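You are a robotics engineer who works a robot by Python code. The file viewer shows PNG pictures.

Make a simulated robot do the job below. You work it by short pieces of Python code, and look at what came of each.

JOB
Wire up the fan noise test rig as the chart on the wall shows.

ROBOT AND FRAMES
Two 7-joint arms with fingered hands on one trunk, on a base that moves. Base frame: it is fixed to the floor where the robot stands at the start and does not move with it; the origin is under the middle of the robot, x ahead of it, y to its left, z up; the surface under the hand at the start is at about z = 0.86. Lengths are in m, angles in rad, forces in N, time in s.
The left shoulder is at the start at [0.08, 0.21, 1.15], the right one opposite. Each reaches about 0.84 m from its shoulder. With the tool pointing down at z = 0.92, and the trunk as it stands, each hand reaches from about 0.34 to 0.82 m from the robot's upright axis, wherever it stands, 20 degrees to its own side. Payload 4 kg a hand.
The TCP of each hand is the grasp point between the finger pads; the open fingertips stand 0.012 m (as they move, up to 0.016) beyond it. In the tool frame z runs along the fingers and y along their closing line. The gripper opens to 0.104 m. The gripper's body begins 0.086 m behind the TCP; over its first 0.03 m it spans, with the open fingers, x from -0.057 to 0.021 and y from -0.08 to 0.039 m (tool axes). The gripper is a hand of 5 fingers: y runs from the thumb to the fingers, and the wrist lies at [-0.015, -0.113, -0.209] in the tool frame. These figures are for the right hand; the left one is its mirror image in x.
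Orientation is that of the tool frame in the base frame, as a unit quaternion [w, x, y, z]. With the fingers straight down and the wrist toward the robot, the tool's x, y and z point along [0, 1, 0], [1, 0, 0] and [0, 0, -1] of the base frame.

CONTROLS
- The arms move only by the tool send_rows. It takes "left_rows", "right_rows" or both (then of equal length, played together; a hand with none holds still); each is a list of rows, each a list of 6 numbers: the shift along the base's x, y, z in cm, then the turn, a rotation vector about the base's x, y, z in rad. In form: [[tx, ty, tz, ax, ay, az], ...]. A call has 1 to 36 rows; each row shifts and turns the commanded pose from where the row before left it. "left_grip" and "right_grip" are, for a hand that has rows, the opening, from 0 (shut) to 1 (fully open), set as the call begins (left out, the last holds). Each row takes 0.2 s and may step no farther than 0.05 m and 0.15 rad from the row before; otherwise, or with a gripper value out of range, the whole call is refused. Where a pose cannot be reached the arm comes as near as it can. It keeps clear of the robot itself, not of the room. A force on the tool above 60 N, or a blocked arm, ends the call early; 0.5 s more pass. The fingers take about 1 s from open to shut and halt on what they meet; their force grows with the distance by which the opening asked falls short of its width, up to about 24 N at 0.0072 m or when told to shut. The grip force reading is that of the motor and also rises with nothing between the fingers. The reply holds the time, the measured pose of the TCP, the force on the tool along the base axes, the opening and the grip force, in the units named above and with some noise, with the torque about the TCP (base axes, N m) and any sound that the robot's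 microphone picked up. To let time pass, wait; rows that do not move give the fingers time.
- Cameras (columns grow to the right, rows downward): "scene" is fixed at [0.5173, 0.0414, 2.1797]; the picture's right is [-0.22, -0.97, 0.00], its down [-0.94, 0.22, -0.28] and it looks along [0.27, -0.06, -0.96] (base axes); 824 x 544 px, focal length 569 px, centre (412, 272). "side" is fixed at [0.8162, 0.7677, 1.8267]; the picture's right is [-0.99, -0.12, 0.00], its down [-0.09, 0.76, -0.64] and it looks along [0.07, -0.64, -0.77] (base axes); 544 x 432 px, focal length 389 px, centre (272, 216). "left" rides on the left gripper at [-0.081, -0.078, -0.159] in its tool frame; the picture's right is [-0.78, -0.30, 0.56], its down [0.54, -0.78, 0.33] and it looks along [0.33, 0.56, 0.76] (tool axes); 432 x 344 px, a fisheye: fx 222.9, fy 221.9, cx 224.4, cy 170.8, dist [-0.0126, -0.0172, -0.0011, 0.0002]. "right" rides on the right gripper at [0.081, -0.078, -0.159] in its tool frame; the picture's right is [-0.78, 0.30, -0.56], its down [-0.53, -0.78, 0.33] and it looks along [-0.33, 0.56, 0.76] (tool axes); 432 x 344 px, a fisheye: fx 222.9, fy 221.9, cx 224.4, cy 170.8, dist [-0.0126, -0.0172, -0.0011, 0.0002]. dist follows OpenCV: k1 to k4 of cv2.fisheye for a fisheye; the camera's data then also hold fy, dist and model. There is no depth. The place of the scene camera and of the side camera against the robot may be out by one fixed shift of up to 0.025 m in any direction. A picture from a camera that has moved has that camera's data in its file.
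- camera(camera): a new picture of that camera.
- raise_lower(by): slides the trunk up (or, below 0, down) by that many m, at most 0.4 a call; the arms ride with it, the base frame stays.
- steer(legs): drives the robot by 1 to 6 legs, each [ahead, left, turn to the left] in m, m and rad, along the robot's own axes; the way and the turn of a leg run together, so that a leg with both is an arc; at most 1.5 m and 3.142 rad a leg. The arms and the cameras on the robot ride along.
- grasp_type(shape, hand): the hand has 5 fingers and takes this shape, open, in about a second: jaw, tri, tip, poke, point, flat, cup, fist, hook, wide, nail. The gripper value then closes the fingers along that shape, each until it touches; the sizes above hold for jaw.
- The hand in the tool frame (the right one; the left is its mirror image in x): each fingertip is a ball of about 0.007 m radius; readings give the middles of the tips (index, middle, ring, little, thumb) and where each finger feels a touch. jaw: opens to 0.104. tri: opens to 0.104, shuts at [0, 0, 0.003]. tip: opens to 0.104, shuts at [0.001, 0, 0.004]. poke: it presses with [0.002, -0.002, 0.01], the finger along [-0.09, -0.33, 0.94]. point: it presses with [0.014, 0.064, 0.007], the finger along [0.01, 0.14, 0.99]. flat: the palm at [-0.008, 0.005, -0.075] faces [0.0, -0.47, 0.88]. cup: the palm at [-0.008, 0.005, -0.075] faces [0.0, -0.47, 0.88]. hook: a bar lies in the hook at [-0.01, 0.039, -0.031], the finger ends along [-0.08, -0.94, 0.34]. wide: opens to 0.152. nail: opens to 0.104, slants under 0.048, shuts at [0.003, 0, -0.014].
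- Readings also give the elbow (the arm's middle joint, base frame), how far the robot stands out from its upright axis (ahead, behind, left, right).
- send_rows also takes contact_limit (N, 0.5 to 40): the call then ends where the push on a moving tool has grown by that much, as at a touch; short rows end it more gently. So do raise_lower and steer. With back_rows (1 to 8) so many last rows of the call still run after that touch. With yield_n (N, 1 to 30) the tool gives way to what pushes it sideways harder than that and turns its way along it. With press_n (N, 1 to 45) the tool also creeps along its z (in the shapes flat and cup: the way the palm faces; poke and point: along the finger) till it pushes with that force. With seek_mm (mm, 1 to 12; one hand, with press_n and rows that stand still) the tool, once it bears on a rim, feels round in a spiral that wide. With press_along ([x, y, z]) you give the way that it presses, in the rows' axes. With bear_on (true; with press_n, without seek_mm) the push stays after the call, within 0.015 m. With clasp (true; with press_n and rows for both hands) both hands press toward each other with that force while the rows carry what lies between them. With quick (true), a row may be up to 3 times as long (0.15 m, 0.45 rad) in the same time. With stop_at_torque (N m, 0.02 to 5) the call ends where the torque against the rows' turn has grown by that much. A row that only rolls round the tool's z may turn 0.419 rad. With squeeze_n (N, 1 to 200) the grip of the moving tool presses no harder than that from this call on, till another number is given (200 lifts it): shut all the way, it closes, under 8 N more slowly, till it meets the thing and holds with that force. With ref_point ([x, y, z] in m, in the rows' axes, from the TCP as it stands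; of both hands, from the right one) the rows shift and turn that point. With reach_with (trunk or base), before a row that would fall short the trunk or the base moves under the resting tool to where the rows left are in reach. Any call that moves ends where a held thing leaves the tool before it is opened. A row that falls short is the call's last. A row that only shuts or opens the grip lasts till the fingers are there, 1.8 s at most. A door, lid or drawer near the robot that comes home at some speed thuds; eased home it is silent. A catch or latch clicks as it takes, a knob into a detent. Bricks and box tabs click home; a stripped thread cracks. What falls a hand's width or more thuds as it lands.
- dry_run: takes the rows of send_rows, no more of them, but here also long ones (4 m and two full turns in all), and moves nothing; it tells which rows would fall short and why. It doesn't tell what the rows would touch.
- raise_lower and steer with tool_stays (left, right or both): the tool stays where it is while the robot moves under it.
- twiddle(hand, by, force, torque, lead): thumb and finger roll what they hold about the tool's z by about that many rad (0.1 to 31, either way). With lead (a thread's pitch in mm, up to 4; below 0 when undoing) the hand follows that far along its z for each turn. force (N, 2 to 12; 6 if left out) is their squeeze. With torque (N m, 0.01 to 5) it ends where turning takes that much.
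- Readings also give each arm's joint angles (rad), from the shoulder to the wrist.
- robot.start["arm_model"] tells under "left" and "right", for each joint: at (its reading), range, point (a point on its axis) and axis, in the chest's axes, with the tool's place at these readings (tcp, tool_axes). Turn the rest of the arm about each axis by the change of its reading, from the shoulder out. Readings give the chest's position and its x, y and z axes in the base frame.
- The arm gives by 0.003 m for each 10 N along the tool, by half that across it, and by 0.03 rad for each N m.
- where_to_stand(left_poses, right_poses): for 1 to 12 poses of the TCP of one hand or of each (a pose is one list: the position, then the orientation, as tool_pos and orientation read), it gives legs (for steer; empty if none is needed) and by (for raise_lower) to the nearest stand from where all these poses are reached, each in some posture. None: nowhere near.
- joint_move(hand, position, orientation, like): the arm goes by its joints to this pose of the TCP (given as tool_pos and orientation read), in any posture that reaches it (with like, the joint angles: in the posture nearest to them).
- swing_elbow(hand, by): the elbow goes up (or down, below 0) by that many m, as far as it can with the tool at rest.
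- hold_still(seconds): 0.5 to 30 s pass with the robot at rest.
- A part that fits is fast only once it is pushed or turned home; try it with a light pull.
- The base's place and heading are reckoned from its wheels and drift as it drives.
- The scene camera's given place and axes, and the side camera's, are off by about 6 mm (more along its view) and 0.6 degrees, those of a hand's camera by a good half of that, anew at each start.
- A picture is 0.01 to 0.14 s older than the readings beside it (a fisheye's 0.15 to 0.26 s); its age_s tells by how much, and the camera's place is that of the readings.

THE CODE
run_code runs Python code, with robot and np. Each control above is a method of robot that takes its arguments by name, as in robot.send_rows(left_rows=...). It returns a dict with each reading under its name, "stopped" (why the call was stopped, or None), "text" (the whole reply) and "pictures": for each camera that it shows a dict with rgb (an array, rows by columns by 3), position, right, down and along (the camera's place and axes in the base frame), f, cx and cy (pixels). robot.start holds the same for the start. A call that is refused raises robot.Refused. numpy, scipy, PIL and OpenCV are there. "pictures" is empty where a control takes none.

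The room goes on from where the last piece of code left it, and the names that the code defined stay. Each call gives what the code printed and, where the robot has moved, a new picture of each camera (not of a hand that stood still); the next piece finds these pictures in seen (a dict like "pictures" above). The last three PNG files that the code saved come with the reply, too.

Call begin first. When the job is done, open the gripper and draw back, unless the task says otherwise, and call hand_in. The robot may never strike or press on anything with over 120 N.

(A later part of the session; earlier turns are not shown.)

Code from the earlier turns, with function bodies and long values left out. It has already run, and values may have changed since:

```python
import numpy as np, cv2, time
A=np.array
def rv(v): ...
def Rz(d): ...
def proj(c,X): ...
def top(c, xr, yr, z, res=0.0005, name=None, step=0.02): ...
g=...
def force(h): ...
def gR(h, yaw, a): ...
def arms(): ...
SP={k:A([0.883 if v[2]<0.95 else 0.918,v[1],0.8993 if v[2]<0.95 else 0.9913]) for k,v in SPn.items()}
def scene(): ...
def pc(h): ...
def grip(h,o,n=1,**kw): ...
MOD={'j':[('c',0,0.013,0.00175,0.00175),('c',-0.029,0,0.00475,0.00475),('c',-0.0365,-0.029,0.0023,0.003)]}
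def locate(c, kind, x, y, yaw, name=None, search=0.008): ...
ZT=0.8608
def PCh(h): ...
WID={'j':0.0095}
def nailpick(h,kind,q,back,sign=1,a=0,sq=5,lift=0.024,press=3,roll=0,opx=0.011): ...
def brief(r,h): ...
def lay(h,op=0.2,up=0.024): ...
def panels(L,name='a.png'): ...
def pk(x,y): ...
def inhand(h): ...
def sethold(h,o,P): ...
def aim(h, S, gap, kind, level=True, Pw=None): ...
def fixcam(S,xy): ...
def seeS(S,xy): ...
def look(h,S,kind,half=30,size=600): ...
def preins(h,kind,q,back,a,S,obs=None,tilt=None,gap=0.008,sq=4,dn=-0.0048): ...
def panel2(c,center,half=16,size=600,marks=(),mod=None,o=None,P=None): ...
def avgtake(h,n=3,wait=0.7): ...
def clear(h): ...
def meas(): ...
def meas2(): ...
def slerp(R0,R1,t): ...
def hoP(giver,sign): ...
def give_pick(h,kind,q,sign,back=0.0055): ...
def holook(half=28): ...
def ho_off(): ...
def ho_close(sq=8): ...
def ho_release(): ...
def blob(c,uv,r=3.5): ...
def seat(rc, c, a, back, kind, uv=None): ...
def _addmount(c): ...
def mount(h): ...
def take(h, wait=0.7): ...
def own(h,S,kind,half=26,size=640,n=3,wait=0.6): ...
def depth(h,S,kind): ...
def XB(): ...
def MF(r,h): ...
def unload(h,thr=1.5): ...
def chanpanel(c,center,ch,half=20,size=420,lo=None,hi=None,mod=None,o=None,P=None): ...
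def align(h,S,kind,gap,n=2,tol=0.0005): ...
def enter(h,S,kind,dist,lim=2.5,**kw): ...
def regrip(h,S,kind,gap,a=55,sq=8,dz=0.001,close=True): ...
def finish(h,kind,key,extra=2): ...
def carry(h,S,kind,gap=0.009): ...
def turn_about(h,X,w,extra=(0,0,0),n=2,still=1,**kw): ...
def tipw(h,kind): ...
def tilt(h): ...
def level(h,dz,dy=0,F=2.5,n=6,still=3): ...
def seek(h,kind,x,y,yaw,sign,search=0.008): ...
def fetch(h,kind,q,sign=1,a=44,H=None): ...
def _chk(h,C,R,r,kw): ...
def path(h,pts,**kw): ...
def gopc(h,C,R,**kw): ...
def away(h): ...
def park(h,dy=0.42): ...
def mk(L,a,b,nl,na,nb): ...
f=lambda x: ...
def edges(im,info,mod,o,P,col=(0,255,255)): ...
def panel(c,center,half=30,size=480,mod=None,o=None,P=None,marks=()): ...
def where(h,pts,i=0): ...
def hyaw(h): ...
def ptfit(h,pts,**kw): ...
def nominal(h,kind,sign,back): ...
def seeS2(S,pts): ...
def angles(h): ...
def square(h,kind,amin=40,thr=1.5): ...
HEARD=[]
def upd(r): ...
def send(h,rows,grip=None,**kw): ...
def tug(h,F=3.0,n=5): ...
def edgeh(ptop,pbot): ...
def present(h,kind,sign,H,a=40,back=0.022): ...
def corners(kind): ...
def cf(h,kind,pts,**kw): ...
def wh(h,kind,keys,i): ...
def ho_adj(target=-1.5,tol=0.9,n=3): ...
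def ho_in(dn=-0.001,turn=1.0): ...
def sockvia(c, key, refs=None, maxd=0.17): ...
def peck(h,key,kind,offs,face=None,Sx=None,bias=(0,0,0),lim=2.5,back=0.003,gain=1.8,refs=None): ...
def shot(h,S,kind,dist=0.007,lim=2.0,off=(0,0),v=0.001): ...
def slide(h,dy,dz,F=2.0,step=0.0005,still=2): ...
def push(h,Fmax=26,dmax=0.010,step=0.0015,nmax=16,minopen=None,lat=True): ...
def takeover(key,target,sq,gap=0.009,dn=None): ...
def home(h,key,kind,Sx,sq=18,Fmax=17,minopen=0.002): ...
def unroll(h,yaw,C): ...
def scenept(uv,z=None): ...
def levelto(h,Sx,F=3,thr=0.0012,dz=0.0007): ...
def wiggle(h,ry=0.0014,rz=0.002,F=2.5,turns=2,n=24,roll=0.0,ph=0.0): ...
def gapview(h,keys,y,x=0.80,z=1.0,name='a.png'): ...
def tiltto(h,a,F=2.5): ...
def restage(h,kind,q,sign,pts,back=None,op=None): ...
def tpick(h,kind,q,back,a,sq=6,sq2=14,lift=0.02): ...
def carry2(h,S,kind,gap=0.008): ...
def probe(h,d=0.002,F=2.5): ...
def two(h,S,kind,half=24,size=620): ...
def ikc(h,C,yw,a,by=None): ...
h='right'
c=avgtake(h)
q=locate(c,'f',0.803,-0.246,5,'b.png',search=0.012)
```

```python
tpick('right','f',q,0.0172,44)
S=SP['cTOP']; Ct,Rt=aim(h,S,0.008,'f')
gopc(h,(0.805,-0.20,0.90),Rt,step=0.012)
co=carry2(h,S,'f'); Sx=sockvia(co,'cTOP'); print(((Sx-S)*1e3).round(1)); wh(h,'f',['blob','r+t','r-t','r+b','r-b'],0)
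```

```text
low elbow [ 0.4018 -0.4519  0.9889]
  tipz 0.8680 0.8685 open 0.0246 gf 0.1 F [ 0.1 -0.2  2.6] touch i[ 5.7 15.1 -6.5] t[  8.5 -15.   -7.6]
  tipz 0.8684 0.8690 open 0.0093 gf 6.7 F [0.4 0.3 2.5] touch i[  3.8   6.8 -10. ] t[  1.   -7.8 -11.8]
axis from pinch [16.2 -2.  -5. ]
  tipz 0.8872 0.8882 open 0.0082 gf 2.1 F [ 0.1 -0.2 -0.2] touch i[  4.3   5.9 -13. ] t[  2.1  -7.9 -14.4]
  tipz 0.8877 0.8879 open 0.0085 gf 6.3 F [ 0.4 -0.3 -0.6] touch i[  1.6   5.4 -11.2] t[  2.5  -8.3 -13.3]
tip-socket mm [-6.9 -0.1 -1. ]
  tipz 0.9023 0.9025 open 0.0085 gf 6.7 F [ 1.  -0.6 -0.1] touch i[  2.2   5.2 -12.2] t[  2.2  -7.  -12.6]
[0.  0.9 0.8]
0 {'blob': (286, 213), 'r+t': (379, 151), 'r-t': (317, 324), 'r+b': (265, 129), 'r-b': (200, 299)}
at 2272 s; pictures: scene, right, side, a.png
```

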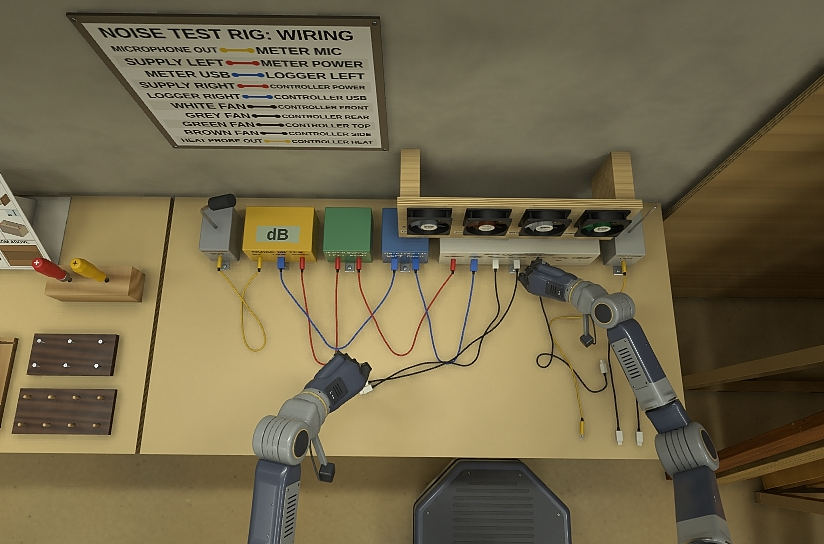

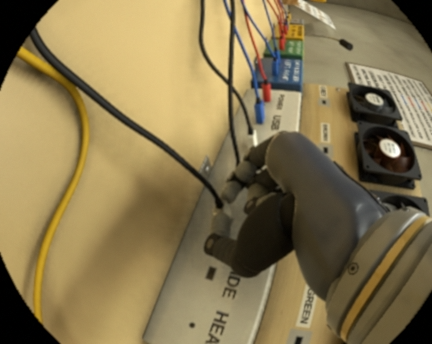

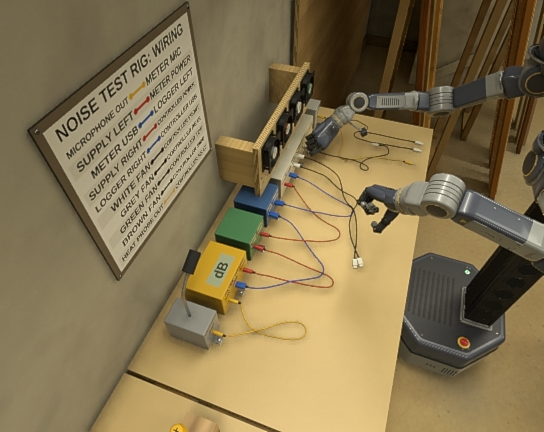

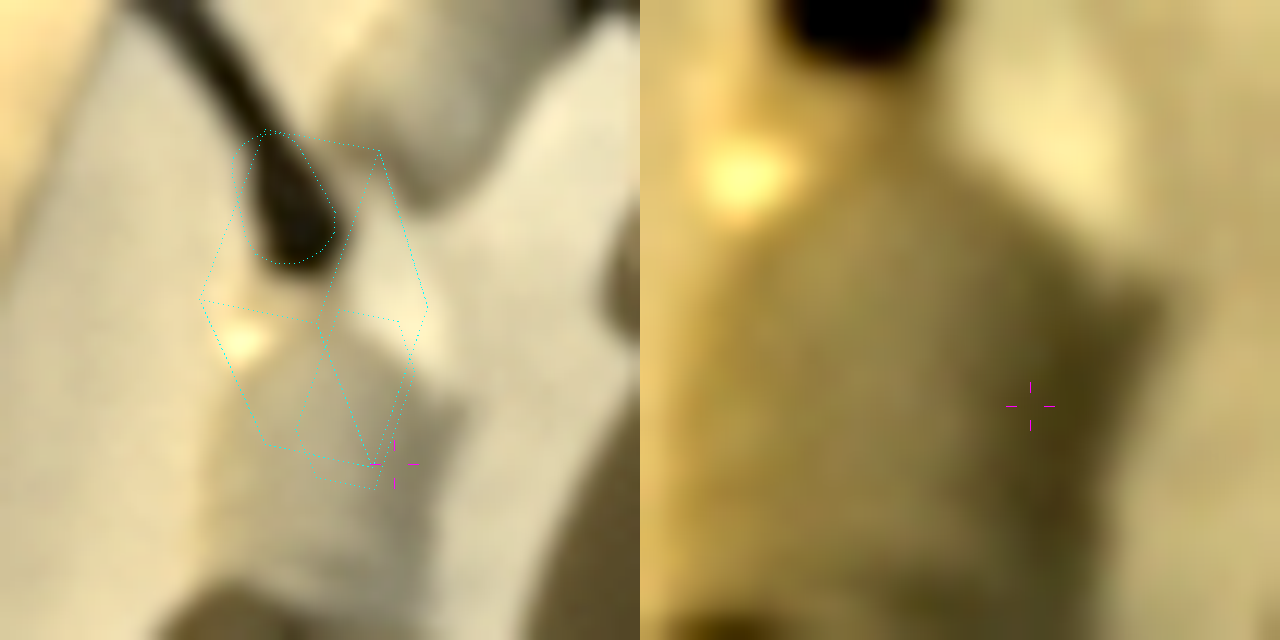

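```python
cf(h,'f',[('blob',(299,226))],sa=(0.5,0.5),sr=0.5,sp=(0.0007,0.0007,0.0015))
shot(h,Sx,'f'); slide(h,0,0,F=2.5,still=4); d=depth(h,Sx,'f'); print(d)
if d[0]<2.5: wiggle(h); print(depth(h,Sx,'f'))
def probe2(h,d=0.002,F=2.5):
    for dy,dz in ((d,0),(-2*d,0),(d,0)): slide(h,dy,dz,F=F,step=0.001)
probe2(h); co=own(h,Sx,'f')
```

```text
pt fit shift [ 0.3 -0.4  0.9] pitch,yaw,roll [0. 0. 0.] res px [-0.  -0.2]
offset [-6.6 -1.4 -0.9]
depth [-0.4 -1.1 -0.7] F [0.2 0.1 0. ] touch pinch [-24.8   1.4   3.4]
slide moved [0.8 1.1 0.5] F [-1.6  0.1  0. ] None
[ 0.4  0.  -0.2]
wiggle moved [ 0.1 -0.3 -0.1] F [-2.  -0.3  0.5] None
[ 0.5 -0.2 -0.3]
slide moved [ 0.5 -0.5  0.4] F [-2.2 -3.3  0.6] None
slide moved [-0.   0.1 -0.3] F [-2.2  1.   0.3] None
slide moved [0.1 0.3 0.2] F [-3.1 -0.7  0.2] None
tip-socket mm [ 1.1 -0.4  0.1]
at 2286 s; pictures: scene, right, side, a.png
```

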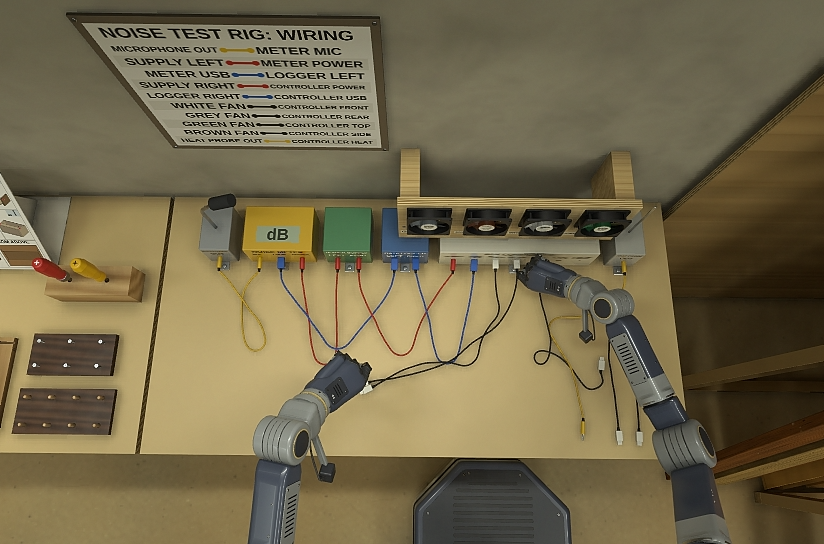

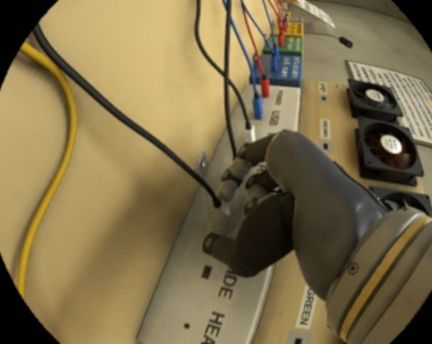

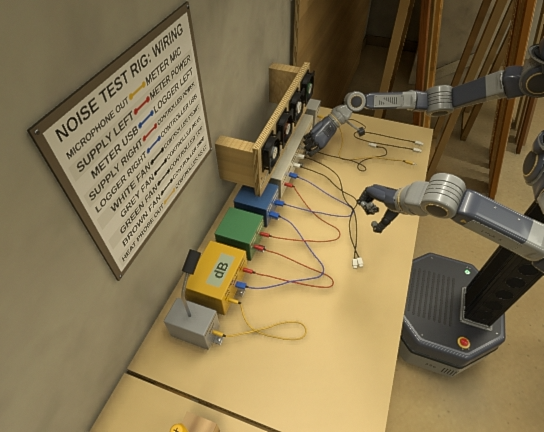

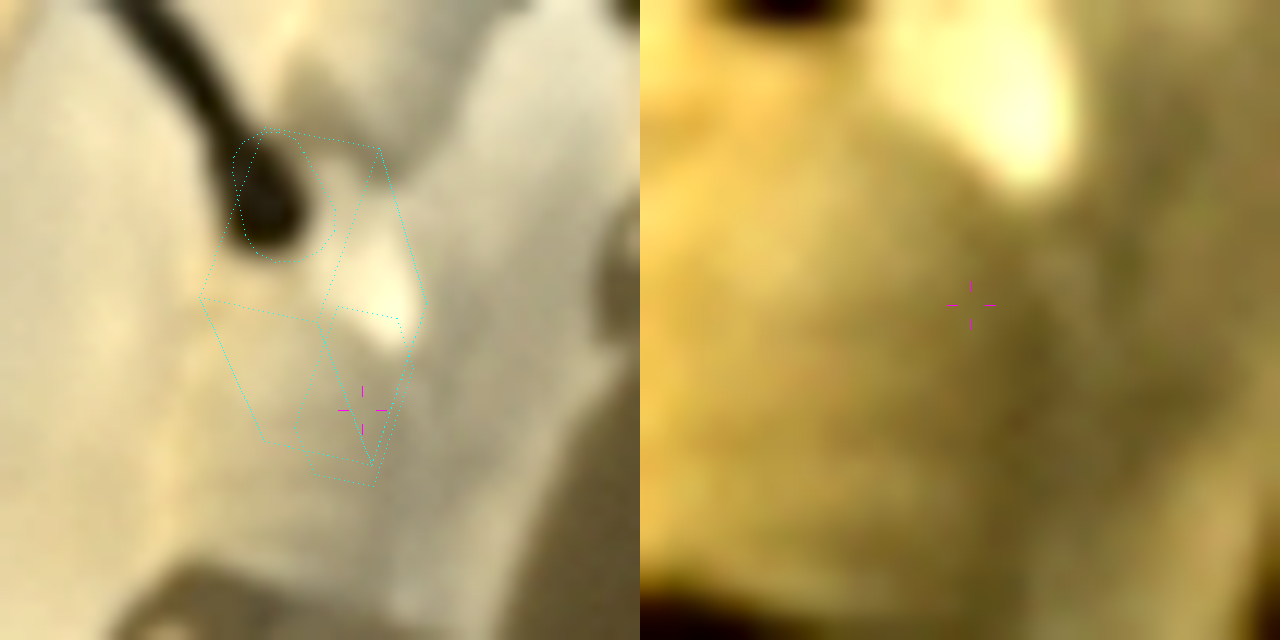

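```python
for dy,dz in ((-0.003,0),(0.003,0),(0,0.0025),(0,-0.005),(0,0.0025)):
    slide(h,dy,dz,F=2.5,step=0.001,still=3); print('   ',MF(g.st,h).round(1),depth(h,Sx,'f'))
co=own(h,Sx,'f'); brief(g.st,h)
```

```text
slide moved [-0.1 -0.8 -0.2] F [-2.   1.7  0.4] None
    [-2.3  2.7 -0.4] [ 0.9 -1.1 -0.1]
slide moved [ 0.4  0.7 -0.3] F [-1.3 -0.6  0.8] None
    [-1.9 -0.8  0.8] [ 1.4 -0.4 -0.4]
slide moved [ 0.1 -0.1  2.4] F [-2.6 -1.9 -1.1] None
    [-2.1 -0.8 -0.5] [ 1.5 -0.5  2. ]
slide moved [-0.3 -1.5 -3.8] F [-2.7 -2.4  1.8] None
    [-2.9 -2.   2.3] [ 1.2 -2.  -1.8]
slide moved [0.3 0.4 1.3] F [-2.2 -0.6  0.4] None
    [-2.7 -0.9 -0.3] [ 1.5 -1.7 -0.5]
tip-socket mm [ 1.5 -1.6 -0.5]
  tipz 0.9003 0.9025 open 0.0077 gf 14.2 F [-1.7 -0.1 -1.1] touch i[  7.5   6.2 -10.2] t[  2.7  -8.4 -11.3]
at 2294 s; pictures: scene, side, a.png
```

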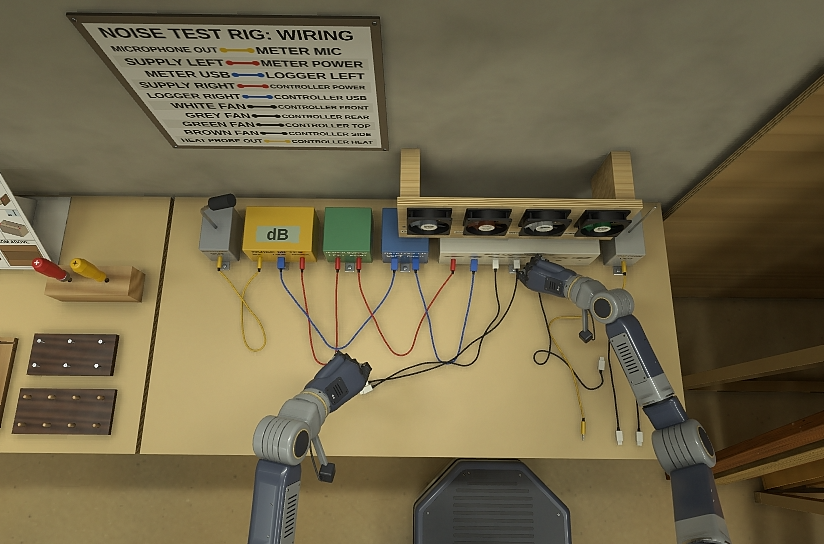

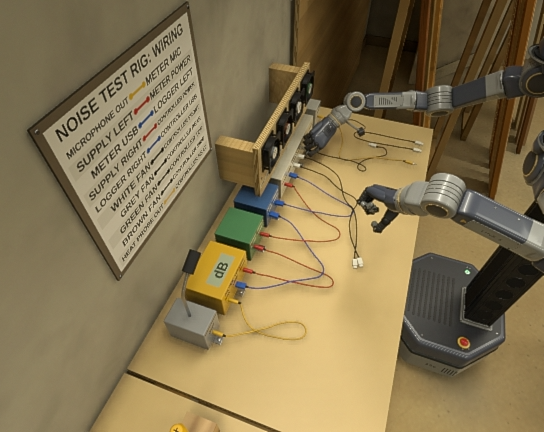

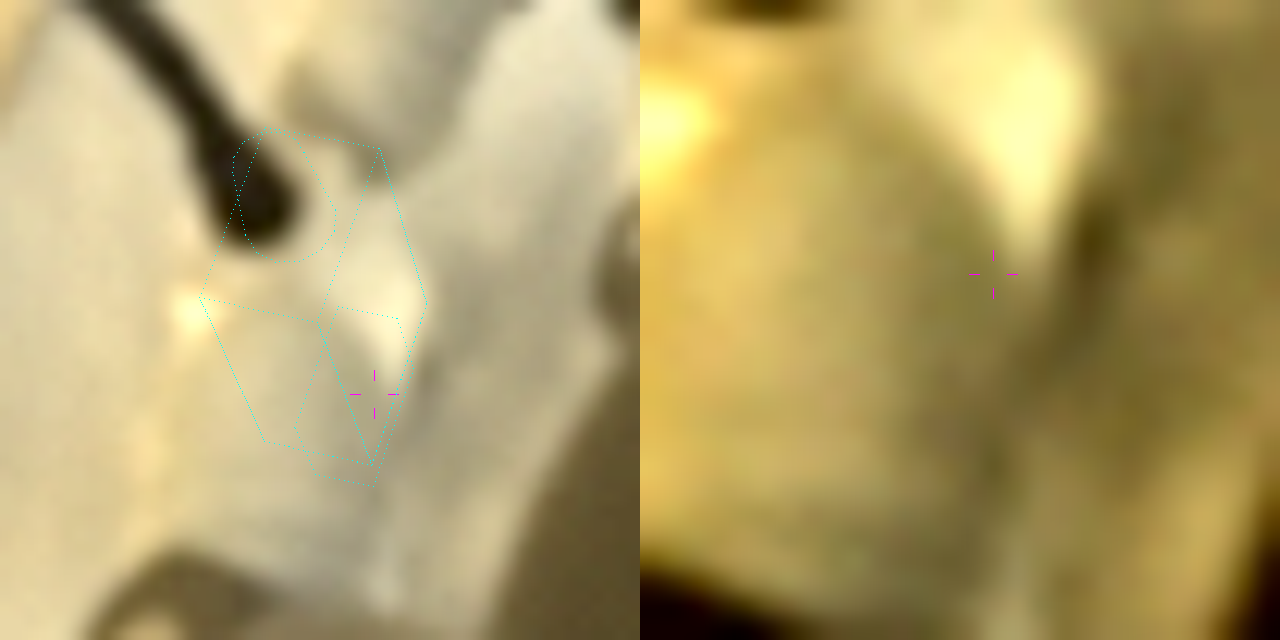

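```python
slide(h,0.0005,0.0018,F=2.5,step=0.001); tiltto(h,50); print(((pc(h)-Sx)*1e3).round(1), force(h).round(1))
ok=home(h,'cTOP','f',Sx,sq=18,Fmax=13,minopen=0.004); print(ok,HEARD[-2:])
if not ok: co=own(h,Sx,'f'); brief(g.st,h)
```

```text
slide moved [0.7 2.  1.2] F [-2.8 -0.4 -0.7] None
[-22.7   2.6   4.6] [-3.4 -1.8 -0.7]
   >> heard: snap
push mm:N 0.1:5 1.6:6 2.6:8 3.1:9 6.0:10 6.6:8 | lat [-0.   0.8] [-0.9 -0.1] open 0.0082 
home True [-15.9   2.6   5.4]
push mm:N 0.4:10 | lat [0.  0.2] [-2.1  0.3] open 0.0081 
True [(2167.8, 'heard: snap'), (2302.5, 'heard: snap')]
at 2312 s; pictures: scene, right, side
```

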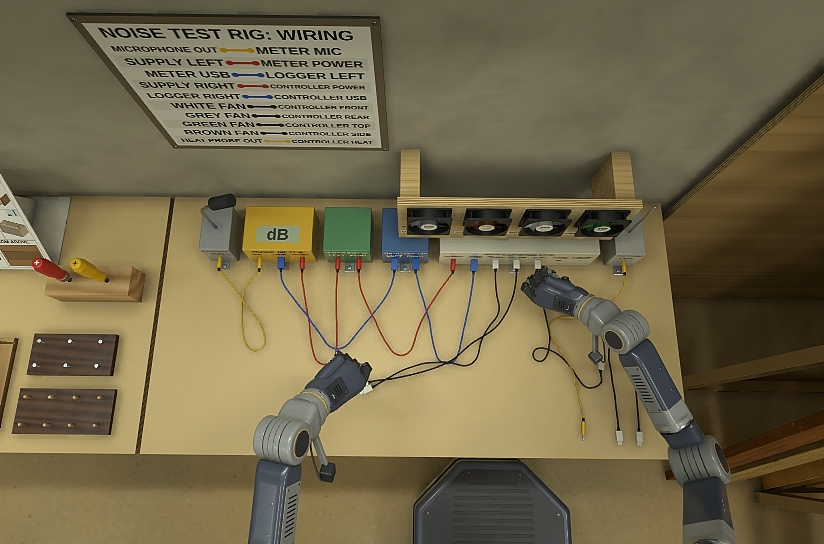

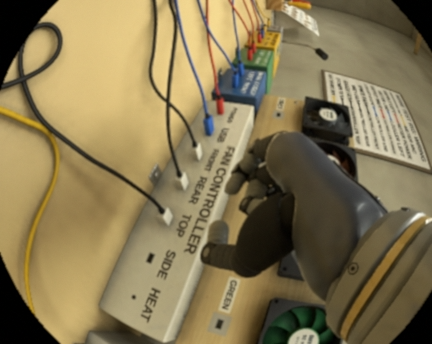

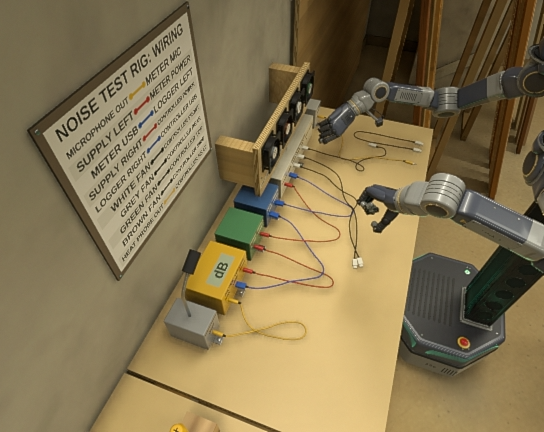

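```python
gopc(h,(0.72,-0.28,1.02),gR(h,-10,35),step=0.04); park('right',0.40)
top(scene(),(0.42,0.96),(-0.5,0.4),ZT+0.004,res=0.0008,name='a.png',step=0.05)
for hh,C,yw,a,by in [('right',(0.48,-0.372,0.868),0,0,-0.125),('right',(0.48,-0.326,0.868),0,0,-0.125),('right',(0.70,-0.36,0.868),-150,0,-0.125),('right',(0.70,-0.36,0.868),-160,0,-0.125),('right',(0.70,-0.33,0.868),-170,0,-0.125),
   ('left',(0.48,-0.326,0.868),0,0,-0.125),('left',(0.7,-0.38,0.868),150,0,-0.125),('left',(0.7,-0.38,0.868),150,0,-0.2),('right',(0.70,-0.36,0.868),25,44,-0.125),('right',(0.70,-0.36,0.868),35,44,-0.125),('right',(0.70,-0.38,0.868),-30,44,-0.125),('right',(0.70,-0.38,0.868),-60,44,-0.125),('right',(0.65,-0.38,0.868),-90,44,-0.125)]:
    print(hh,C,yw,a,by,ikc(hh,C,yw,a,by))
```

```text
right (0.48, -0.372, 0.868) 0 0 -0.125 (0.29, array([ 1.27,  1.75, -2.27,  1.9 , -0.71,  0.68,  1.47]), array([ 0.32, -0.63,  1.26]))
right (0.48, -0.326, 0.868) 0 0 -0.125 (0.33, array([ 1.54,  0.83, -1.68,  1.97,  1.42, -1.49, -1.14]), array([ 0.23, -0.56,  0.99]))
right (0.7, -0.36, 0.868) -150 0 -0.125 (0.29, array([-0.18,  0.49, -0.01,  1.51,  2.53,  1.72, -2.08]), array([ 0.37, -0.32,  0.92]))
right (0.7, -0.36, 0.868) -160 0 -0.125 (0.23, array([-0.27,  0.55,  0.09,  1.43,  2.43,  1.78, -1.95]), array([ 0.38, -0.3 ,  0.93]))
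right (0.7, -0.33, 0.868) -170 0 -0.125 (0.17, array([-0.46,  0.64,  0.28,  1.3 ,  2.28,  1.84, -1.79]), array([ 0.39, -0.26,  0.94]))
left (0.48, -0.326, 0.868) 0 0 -0.125 (0.48, array([-1.16,  0.5 ,  0.41,  1.53,  0.27, -1.53, -0.78]), array([ 0.29, -0.04,  0.93]))
left (0.7, -0.38, 0.868) 150 0 -0.125 (-0.2, array([ 1.86, -1.14, -1.97,  0.04, -1.97, -1.71,  2.43]), array([ 0.31, -0.19,  1.07]))
left (0.7, -0.38, 0.868) 150 0 -0.2 (-0.07, array([-0.84,  1.55,  0.24,  0.04,  2.3 ,  1.47, -1.  ]), array([ 0.44, -0.23,  1.17]))
right (0.7, -0.36, 0.868) 25 44 -0.125 (0.58, array([ 0.98,  0.74, -1.  ,  1.27,  1.53, -1.43, -2.33]), array([ 0.34, -0.51,  0.97]))
right (0.7, -0.36, 0.868) 35 44 -0.125 (0.49, array([ 0.92,  0.85, -1.03,  1.12,  1.64, -1.52, -2.48]), array([ 0.37, -0.53,  0.99]))
right (0.7, -0.38, 0.868) -30 44 -0.125 (0.79, array([ 0.69,  0.17, -0.5 ,  1.78,  0.52, -1.07, -1.53]), array([ 0.27, -0.37,  0.9 ]))
right (0.7, -0.38, 0.868) -60 44 -0.125 (0.77, array([ 1.02,  0.34, -1.28,  1.8 , -0.2 , -1.07, -0.39]), array([ 0.28, -0.43,  0.91]))
right (0.65, -0.38, 0.868) -90 44 -0.125 (0.31, array([-1.05,  1.55,  2.25,  1.77, -1.92,  0.07, -0.51]), array([ 0.38, -0.08,  1.2 ]))
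at 2316 s; pictures: scene, right, side, a.png
```

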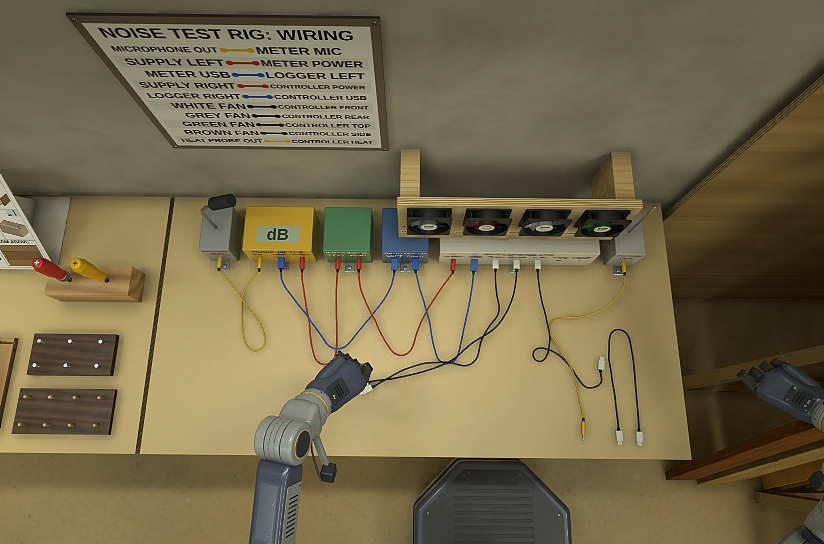

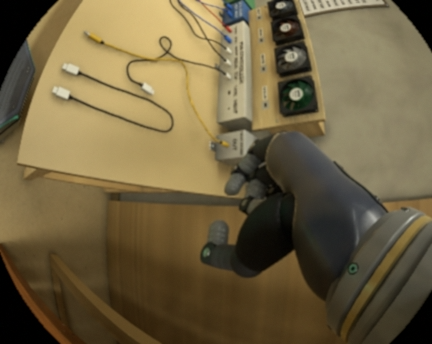

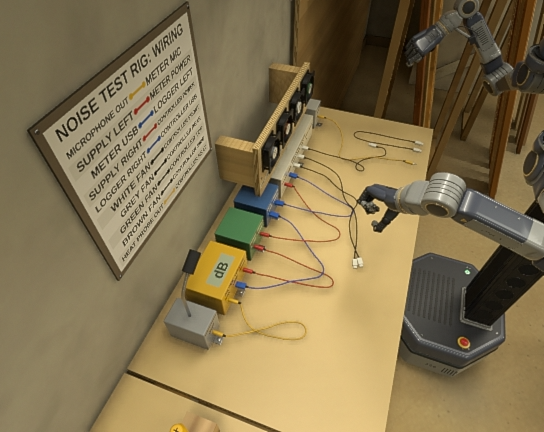

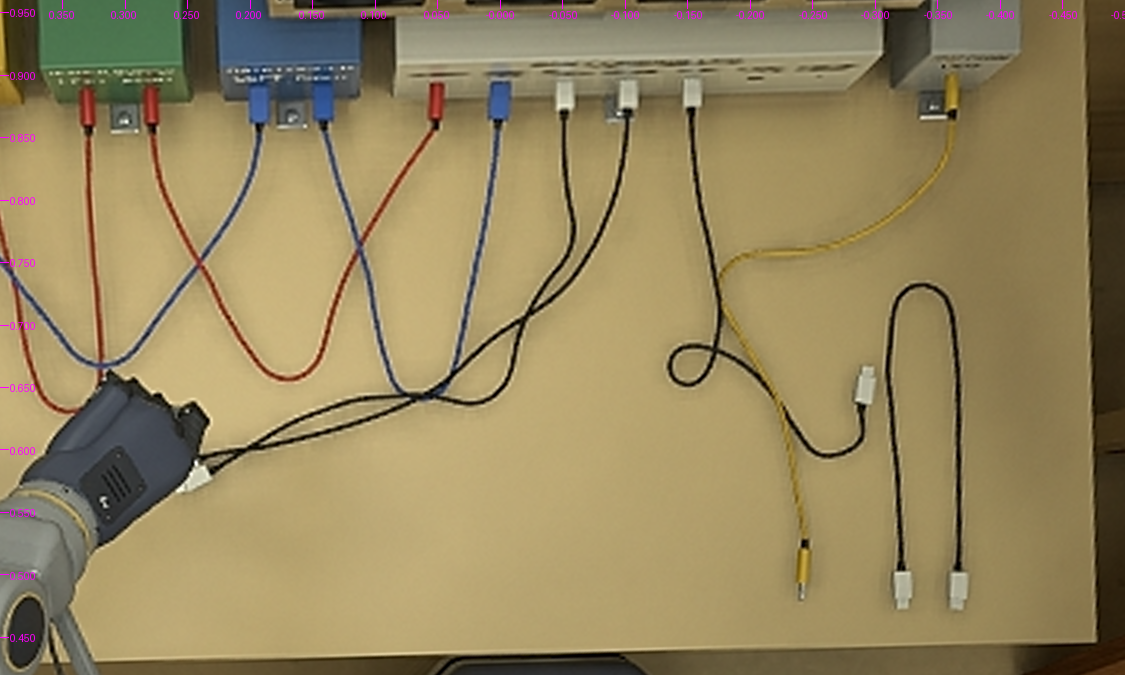

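```python
for C,yw in [((0.55,-0.42,0.868),35),((0.55,-0.42,0.868),-145),((0.58,-0.42,0.868),-145)]: print(C,yw,ikc('right',C,yw,0))
h='right'; q=seek(h,'f',0.48,-0.37,180,1,search=0.012); print(q)
```

```text
(0.55, -0.42, 0.868) 35 (0.48, array([ 1.02,  1.59, -2.08,  1.39, -0.82,  1.33,  1.06]), array([ 0.39, -0.61,  1.21]))
(0.55, -0.42, 0.868) -145 (0.35, array([ 1.  , -0.04, -1.01,  2.11, -0.56, -1.66,  0.79]), array([ 0.22, -0.33,  0.9 ]))
(0.58, -0.42, 0.868) -145 (0.28, array([ 0.81,  0.13, -0.89,  2.02, -0.47, -1.72,  0.89]), array([ 0.25, -0.37,  0.9 ]))
low elbow [ 0.3073 -0.5272  0.9899]
plug front [ 0.4712 -0.3711] yaw 175.4 cost 161
[  0.4712  -0.3711 175.4139]
at 2320 s; pictures: scene, right, side, b.png
```

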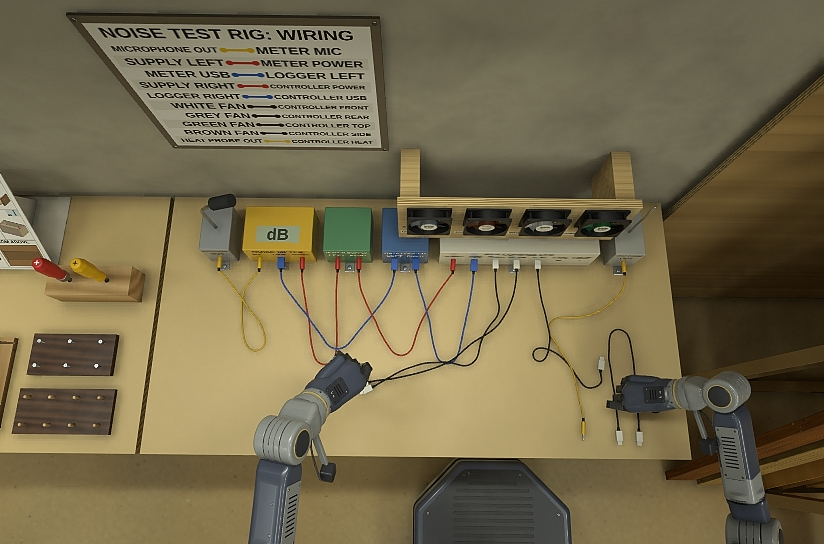

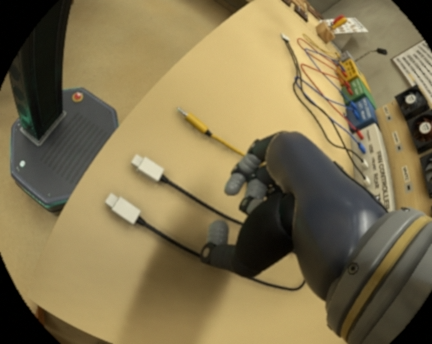

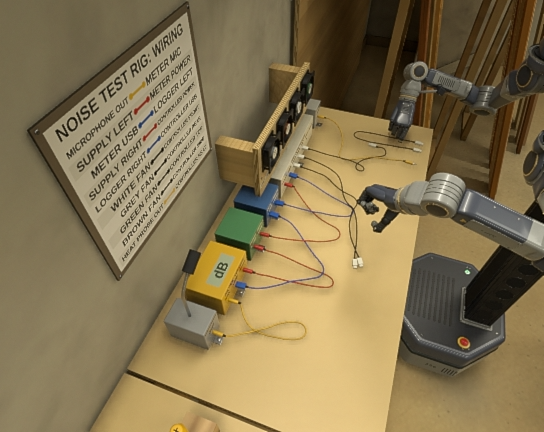

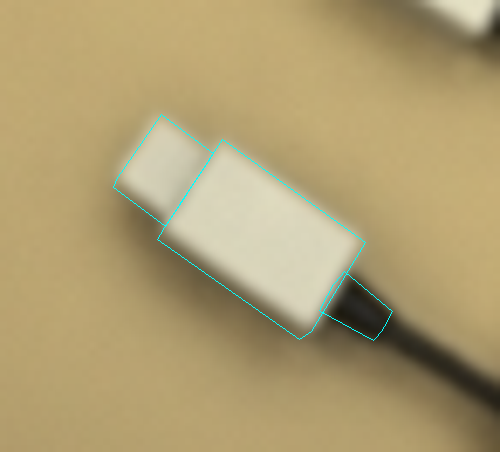

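```python
restage(h,'f',q,1,[(0.495,-0.39,0.895,10),(0.53,-0.425,0.885,42)])
path(h,[((0.56,-0.41,0.96),gR(h,0,0)),((0.56,-0.41,0.98),gR(h,-70,0))],step=0.04,astep=0.14)
s_=scene(); top(s_,(0.42,0.8),(-0.5,-0.15),ZT+0.004,res=0.0005,name='a.png',step=0.05)
q=seek(h,'f',0.522,-0.432,-145,-1,search=0.015); print(q)
```

```text
low elbow [ 0.2272 -0.5021  0.9672]
low elbow [ 0.2236 -0.4955  0.962 ]
  tipz 0.8671 0.8689 open 0.0240 gf 0.1 F [0.3 0.7 1.7] touch i[ 6.3 15.4 -7.1]
  tipz 0.8671 0.8683 open 0.0104 gf 5.2 F [-0.1 -0.7  5.5] touch i[  2.2  10.2 -10. ] t[  1.5  -7.9 -13.8]
  tipz 0.8846 0.8858 open 0.0100 gf 5.6 F [-0.2 -0.1  0.7] touch i[  2.1   6.5 -13.5] t[  2.9  -8.6 -14.1]
  tipz 0.8852 0.8867 open 0.0093 gf 9.1 F [ 0.3 -0.5 -0.1] touch i[  1.8   6.6 -10.9] t[  0.7  -7.7 -13.4]
lay at [ 0.529  -0.4232  0.8679] True
plug front [ 0.516  -0.4295] yaw -152.4 cost 119
[   0.516    -0.4295 -152.3642]
at 2345 s; pictures: scene, right, side, a.png, b.png
```

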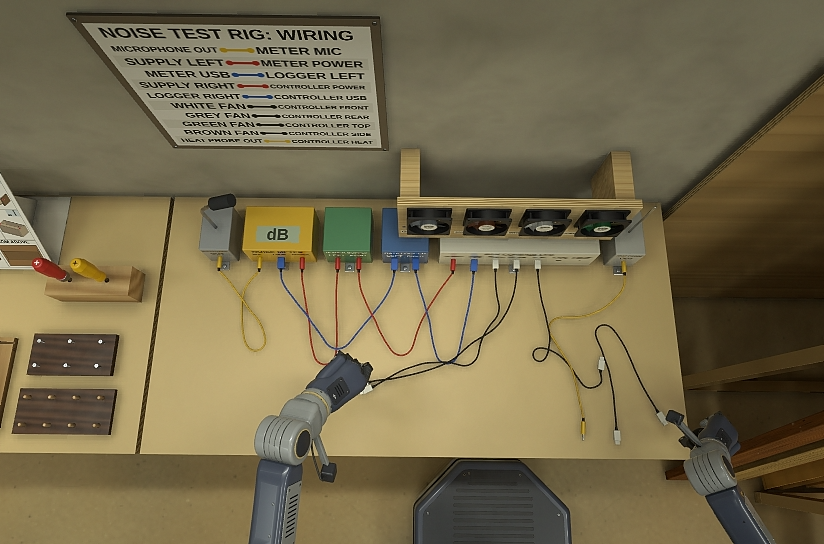

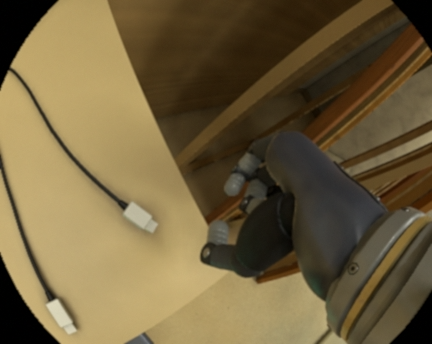

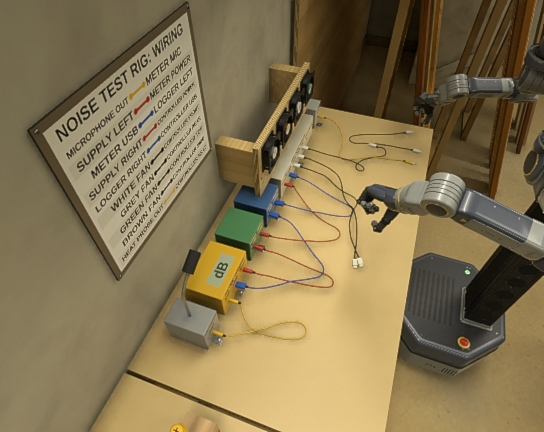

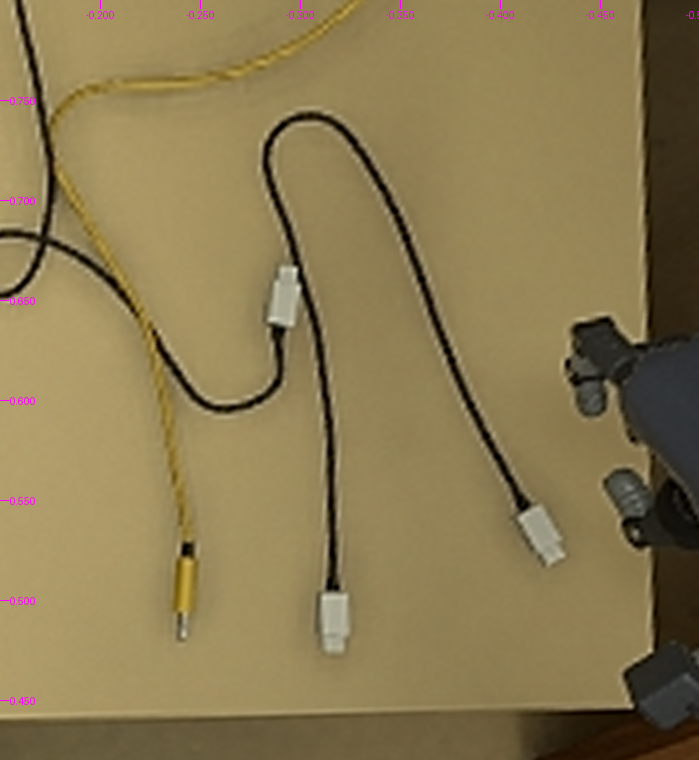

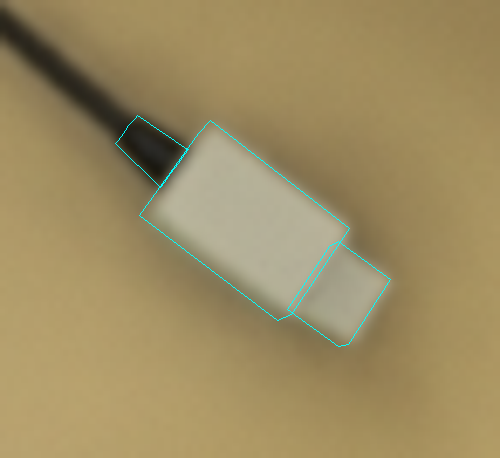

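```python
nailpick(h,'f',q,0.0108,sign=-1,lift=0.02,opx=0.010); grip(h,0,2,squeeze_n=10)
path(h,[((x,y,z),gR(h,yw,0)) for x,y,z,yw in [(0.55,-0.44,0.93,-130),(0.62,-0.45,1.0,-80),(0.72,-0.40,1.03,-30),(0.785,-0.31,1.0,0),(0.795,-0.25,0.93,5),(0.793,-0.245,0.89,5)]],step=0.016); brief(g.st,h)
lay(h,op=(WID['f']+0.011)/0.104)
gopc(h,(0.785,-0.265,0.945),gR(h,3,20),step=0.03); c=avgtake(h); g.c=c
q=locate(c,'f',0.803,-0.244,5,'b.png',search=0.015); print(q)
```

```text
tipz 0.8670 0.8672 open 0.0236 gf 0.0 F [-0.4  0.2  3.8] touch i[ 5.2 14.1 -7.4] t[  1.8 -19.6  -6.4]
  tipz 0.8659 0.8676 open 0.0108 gf 4.9 F [-2.3 -0.3  3.4] touch i[  3.9  10.  -10.1] t[  1.7  -8.8 -13.7]
  tipz 0.8845 0.8875 open 0.0102 gf 5.0 F [-0.2 -0.4  0.7] touch i[  2.8   6.4 -13.5] t[  3.4  -7.7 -14.7]
path err 3.8 mm 3.0 deg
right t=2366.4 p [ 0.7929 -0.2431  0.8779] F [-0.7  0.4 -0.7] M [ 0.01 -0.02 -0.03] open 0.0088 gf 9.9 stop: None
  tipz 0.8916 0.8931 open 0.0088 gf 9.9 F [-0.7  0.4 -0.7] touch i[  2.2   5.1 -11. ] t[  2.3  -8.5 -14. ]
lay at [ 0.7883 -0.2416  0.87  ] False
gopc err 3.7 mm 2.1 deg
right t=2373.5 p [ 0.7938 -0.268   0.9321] F [-0.1  0.6 -0.5] M [-0.03  0.    0.  ] open 0.0242 gf 0.1 stop: None
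plug front [ 0.8049 -0.2438] yaw -5.3 cost 244
[ 0.8049 -0.2438 -5.3108]
at 2374 s; pictures: scene, right, side, b.png
```

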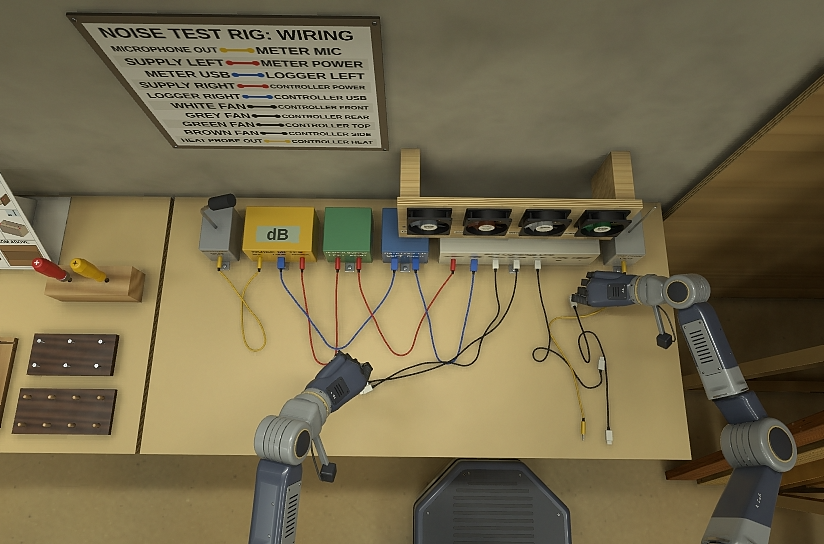

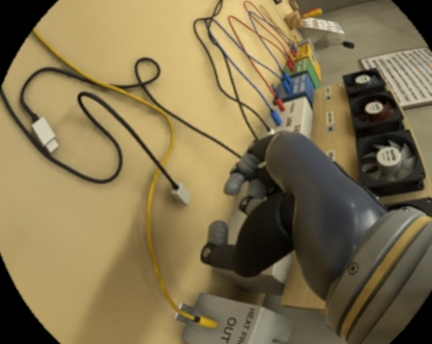

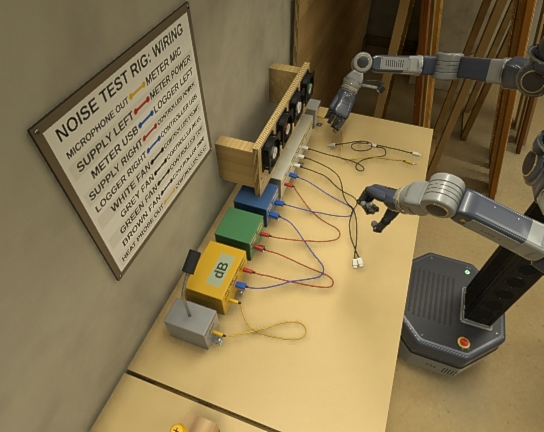

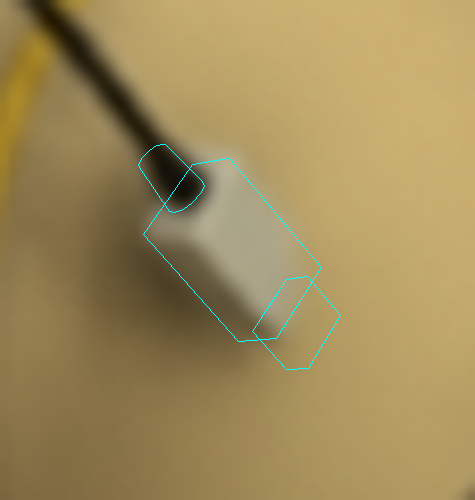

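```python
arms(); print([ (j['range']) for j in robot.start['arm_model']['right']['joints']] if 'joints' in robot.start['arm_model']['right'] else robot.start['arm_model']['right'].keys())
gopc(h,(0.80,-0.245,0.915),gR(h,-3,44),step=0.02); c2=avgtake(h); arms()
o=A([q[0],q[1],ZT+0.004]); P=Rz(q[2])
panels([panel(c,o-0.01*P[:,0],26,600,MOD['f'],o,P),panel(c2,o-0.01*P[:,0],26,600,MOD['f'],o,P)])
```

```text
left tcp [0.589 0.277 1.088] elbow [0.197 0.384 1.214] q [1.644, 1.581, -1.349, 1.731, 1.953, -1.117, -1.145]
right tcp [ 0.794 -0.268  0.932] elbow [ 0.485 -0.483  1.118] q [0.478, 1.265, -1.274, 0.791, 1.775, -1.199, -1.597]
chest [ 0.141  -0.1237  1.2167] base [ 0.1607 -0.1255  0.1474]
dict_keys(['at', 'range', 'point', 'axis', 'slides', 'tcp', 'tool_axes'])
left tcp [0.589 0.276 1.088] elbow [0.198 0.383 1.216] q [1.644, 1.58, -1.353, 1.731, 1.95, -1.114, -1.147]
right tcp [ 0.812 -0.243  0.906] elbow [ 0.431 -0.507  1.059] q [0.66, 1.042, -1.4, 1.189, 1.412, -0.634, -1.491]
chest [ 0.141  -0.1251  1.2196] base [ 0.1607 -0.1255  0.1474]
at 2376 s; pictures: scene, right, side, a.png
```

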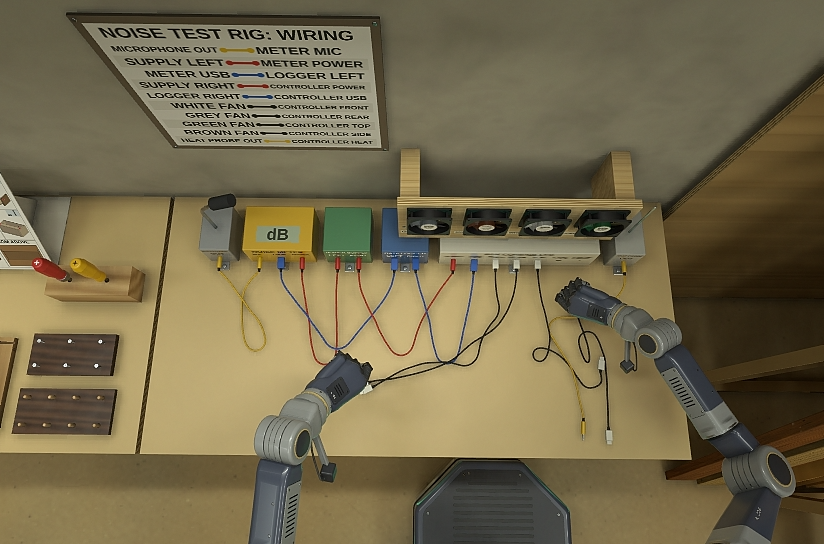

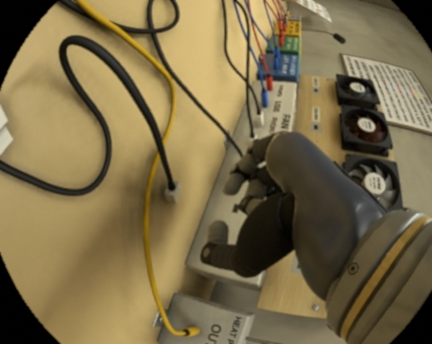

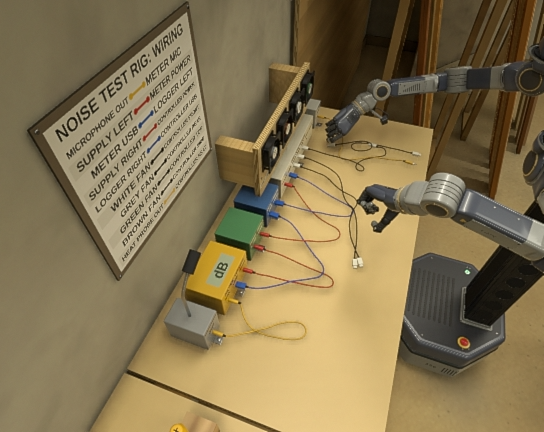

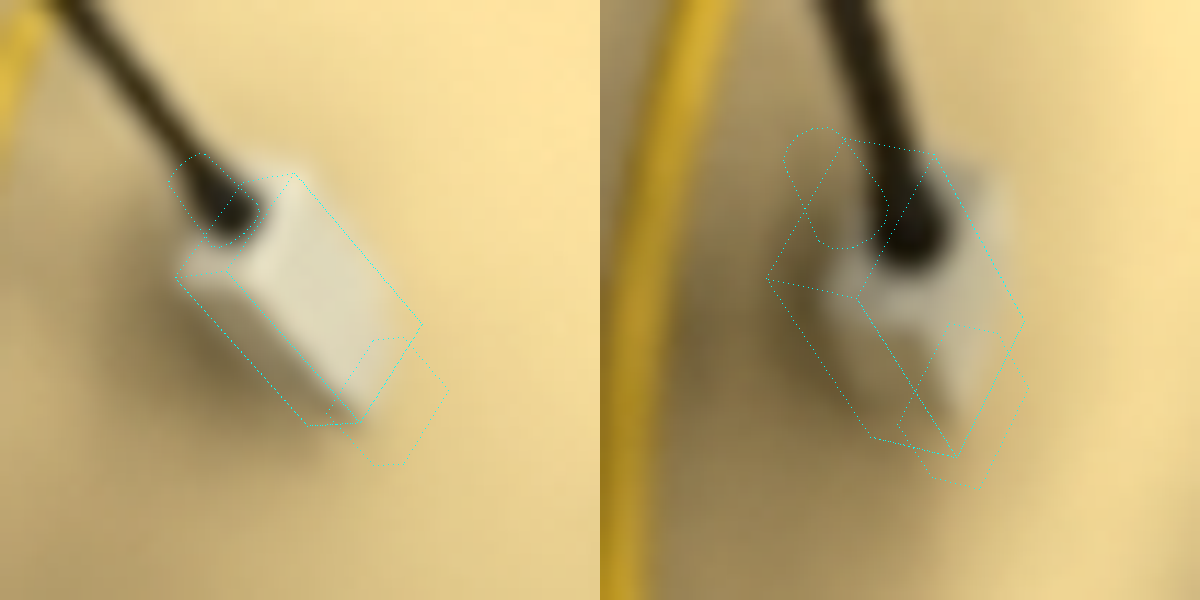

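```python
from scipy.optimize import least_squares
def freefit(kind,pts,o0,P0,zc=True):
    D=corners(kind); obs=[(A(D[k]) if isinstance(k,str) else A([k,0,0]) if np.isscalar(k) else A(k),)+tuple(pk(*xy)) for k,xy in pts]
    def f(x):
        o=o0+x[:3]; P=P0@rv(x[3:]); r=[proj(c,o+P@X)-uv for X,c,uv in obs]
        return np.concatenate(r+[x[:3]/0.02,x[3:]/0.5])
    s=least_squares(f,np.zeros(6)); o=o0+s.x[:3]; P=P0@rv(s.x[3:])
    print('free fit',o.round(4),'yaw %.1f pitchup %.1f roll %.1f'%(np.degrees(np.arctan2(P[1,0],P[0,0])),np.degrees(np.arcsin(P[2,0])),np.degrees(np.arcsin(P[2,1]))),'res',s.fun[:-6].round(1)); return o,P
o,P=freefit('f',[('blob',(228,213)),('r-t',(245,283)),('r+t',(297,160)),('r-b',(180,275)),('f-t',(358,410)),('blob',(910,230)),('r+t',(995,165)),('r-t',(920,330)),('r-b',(822,300)),('f-t',(958,425))],o,P)
print('tip',o+0.008*P[:,0],'grip pt',o-0.0172*P[:,0])
panels([panel(c,o-0.01*P[:,0],26,600,MOD['f'],o,P),panel(c2,o-0.01*P[:,0],26,600,MOD['f'],o,P)])
```

```text
free fit [ 0.8001 -0.2426  0.8659] yaw 5.2 pitchup -17.3 roll 0.7 res [ 0.8 -0.7  0.6 -0.5  0.8 -0.1  0.3 -0.6 -0.2 -1.1 -1.  -0.1 -0.6  0.6  0.   0.8 -0.6  0.3  0.2  0.6]
tip [ 0.8077 -0.2419  0.8635] grip pt [ 0.7837 -0.2441  0.8711]
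at 2376 s; pictures: a.png
```

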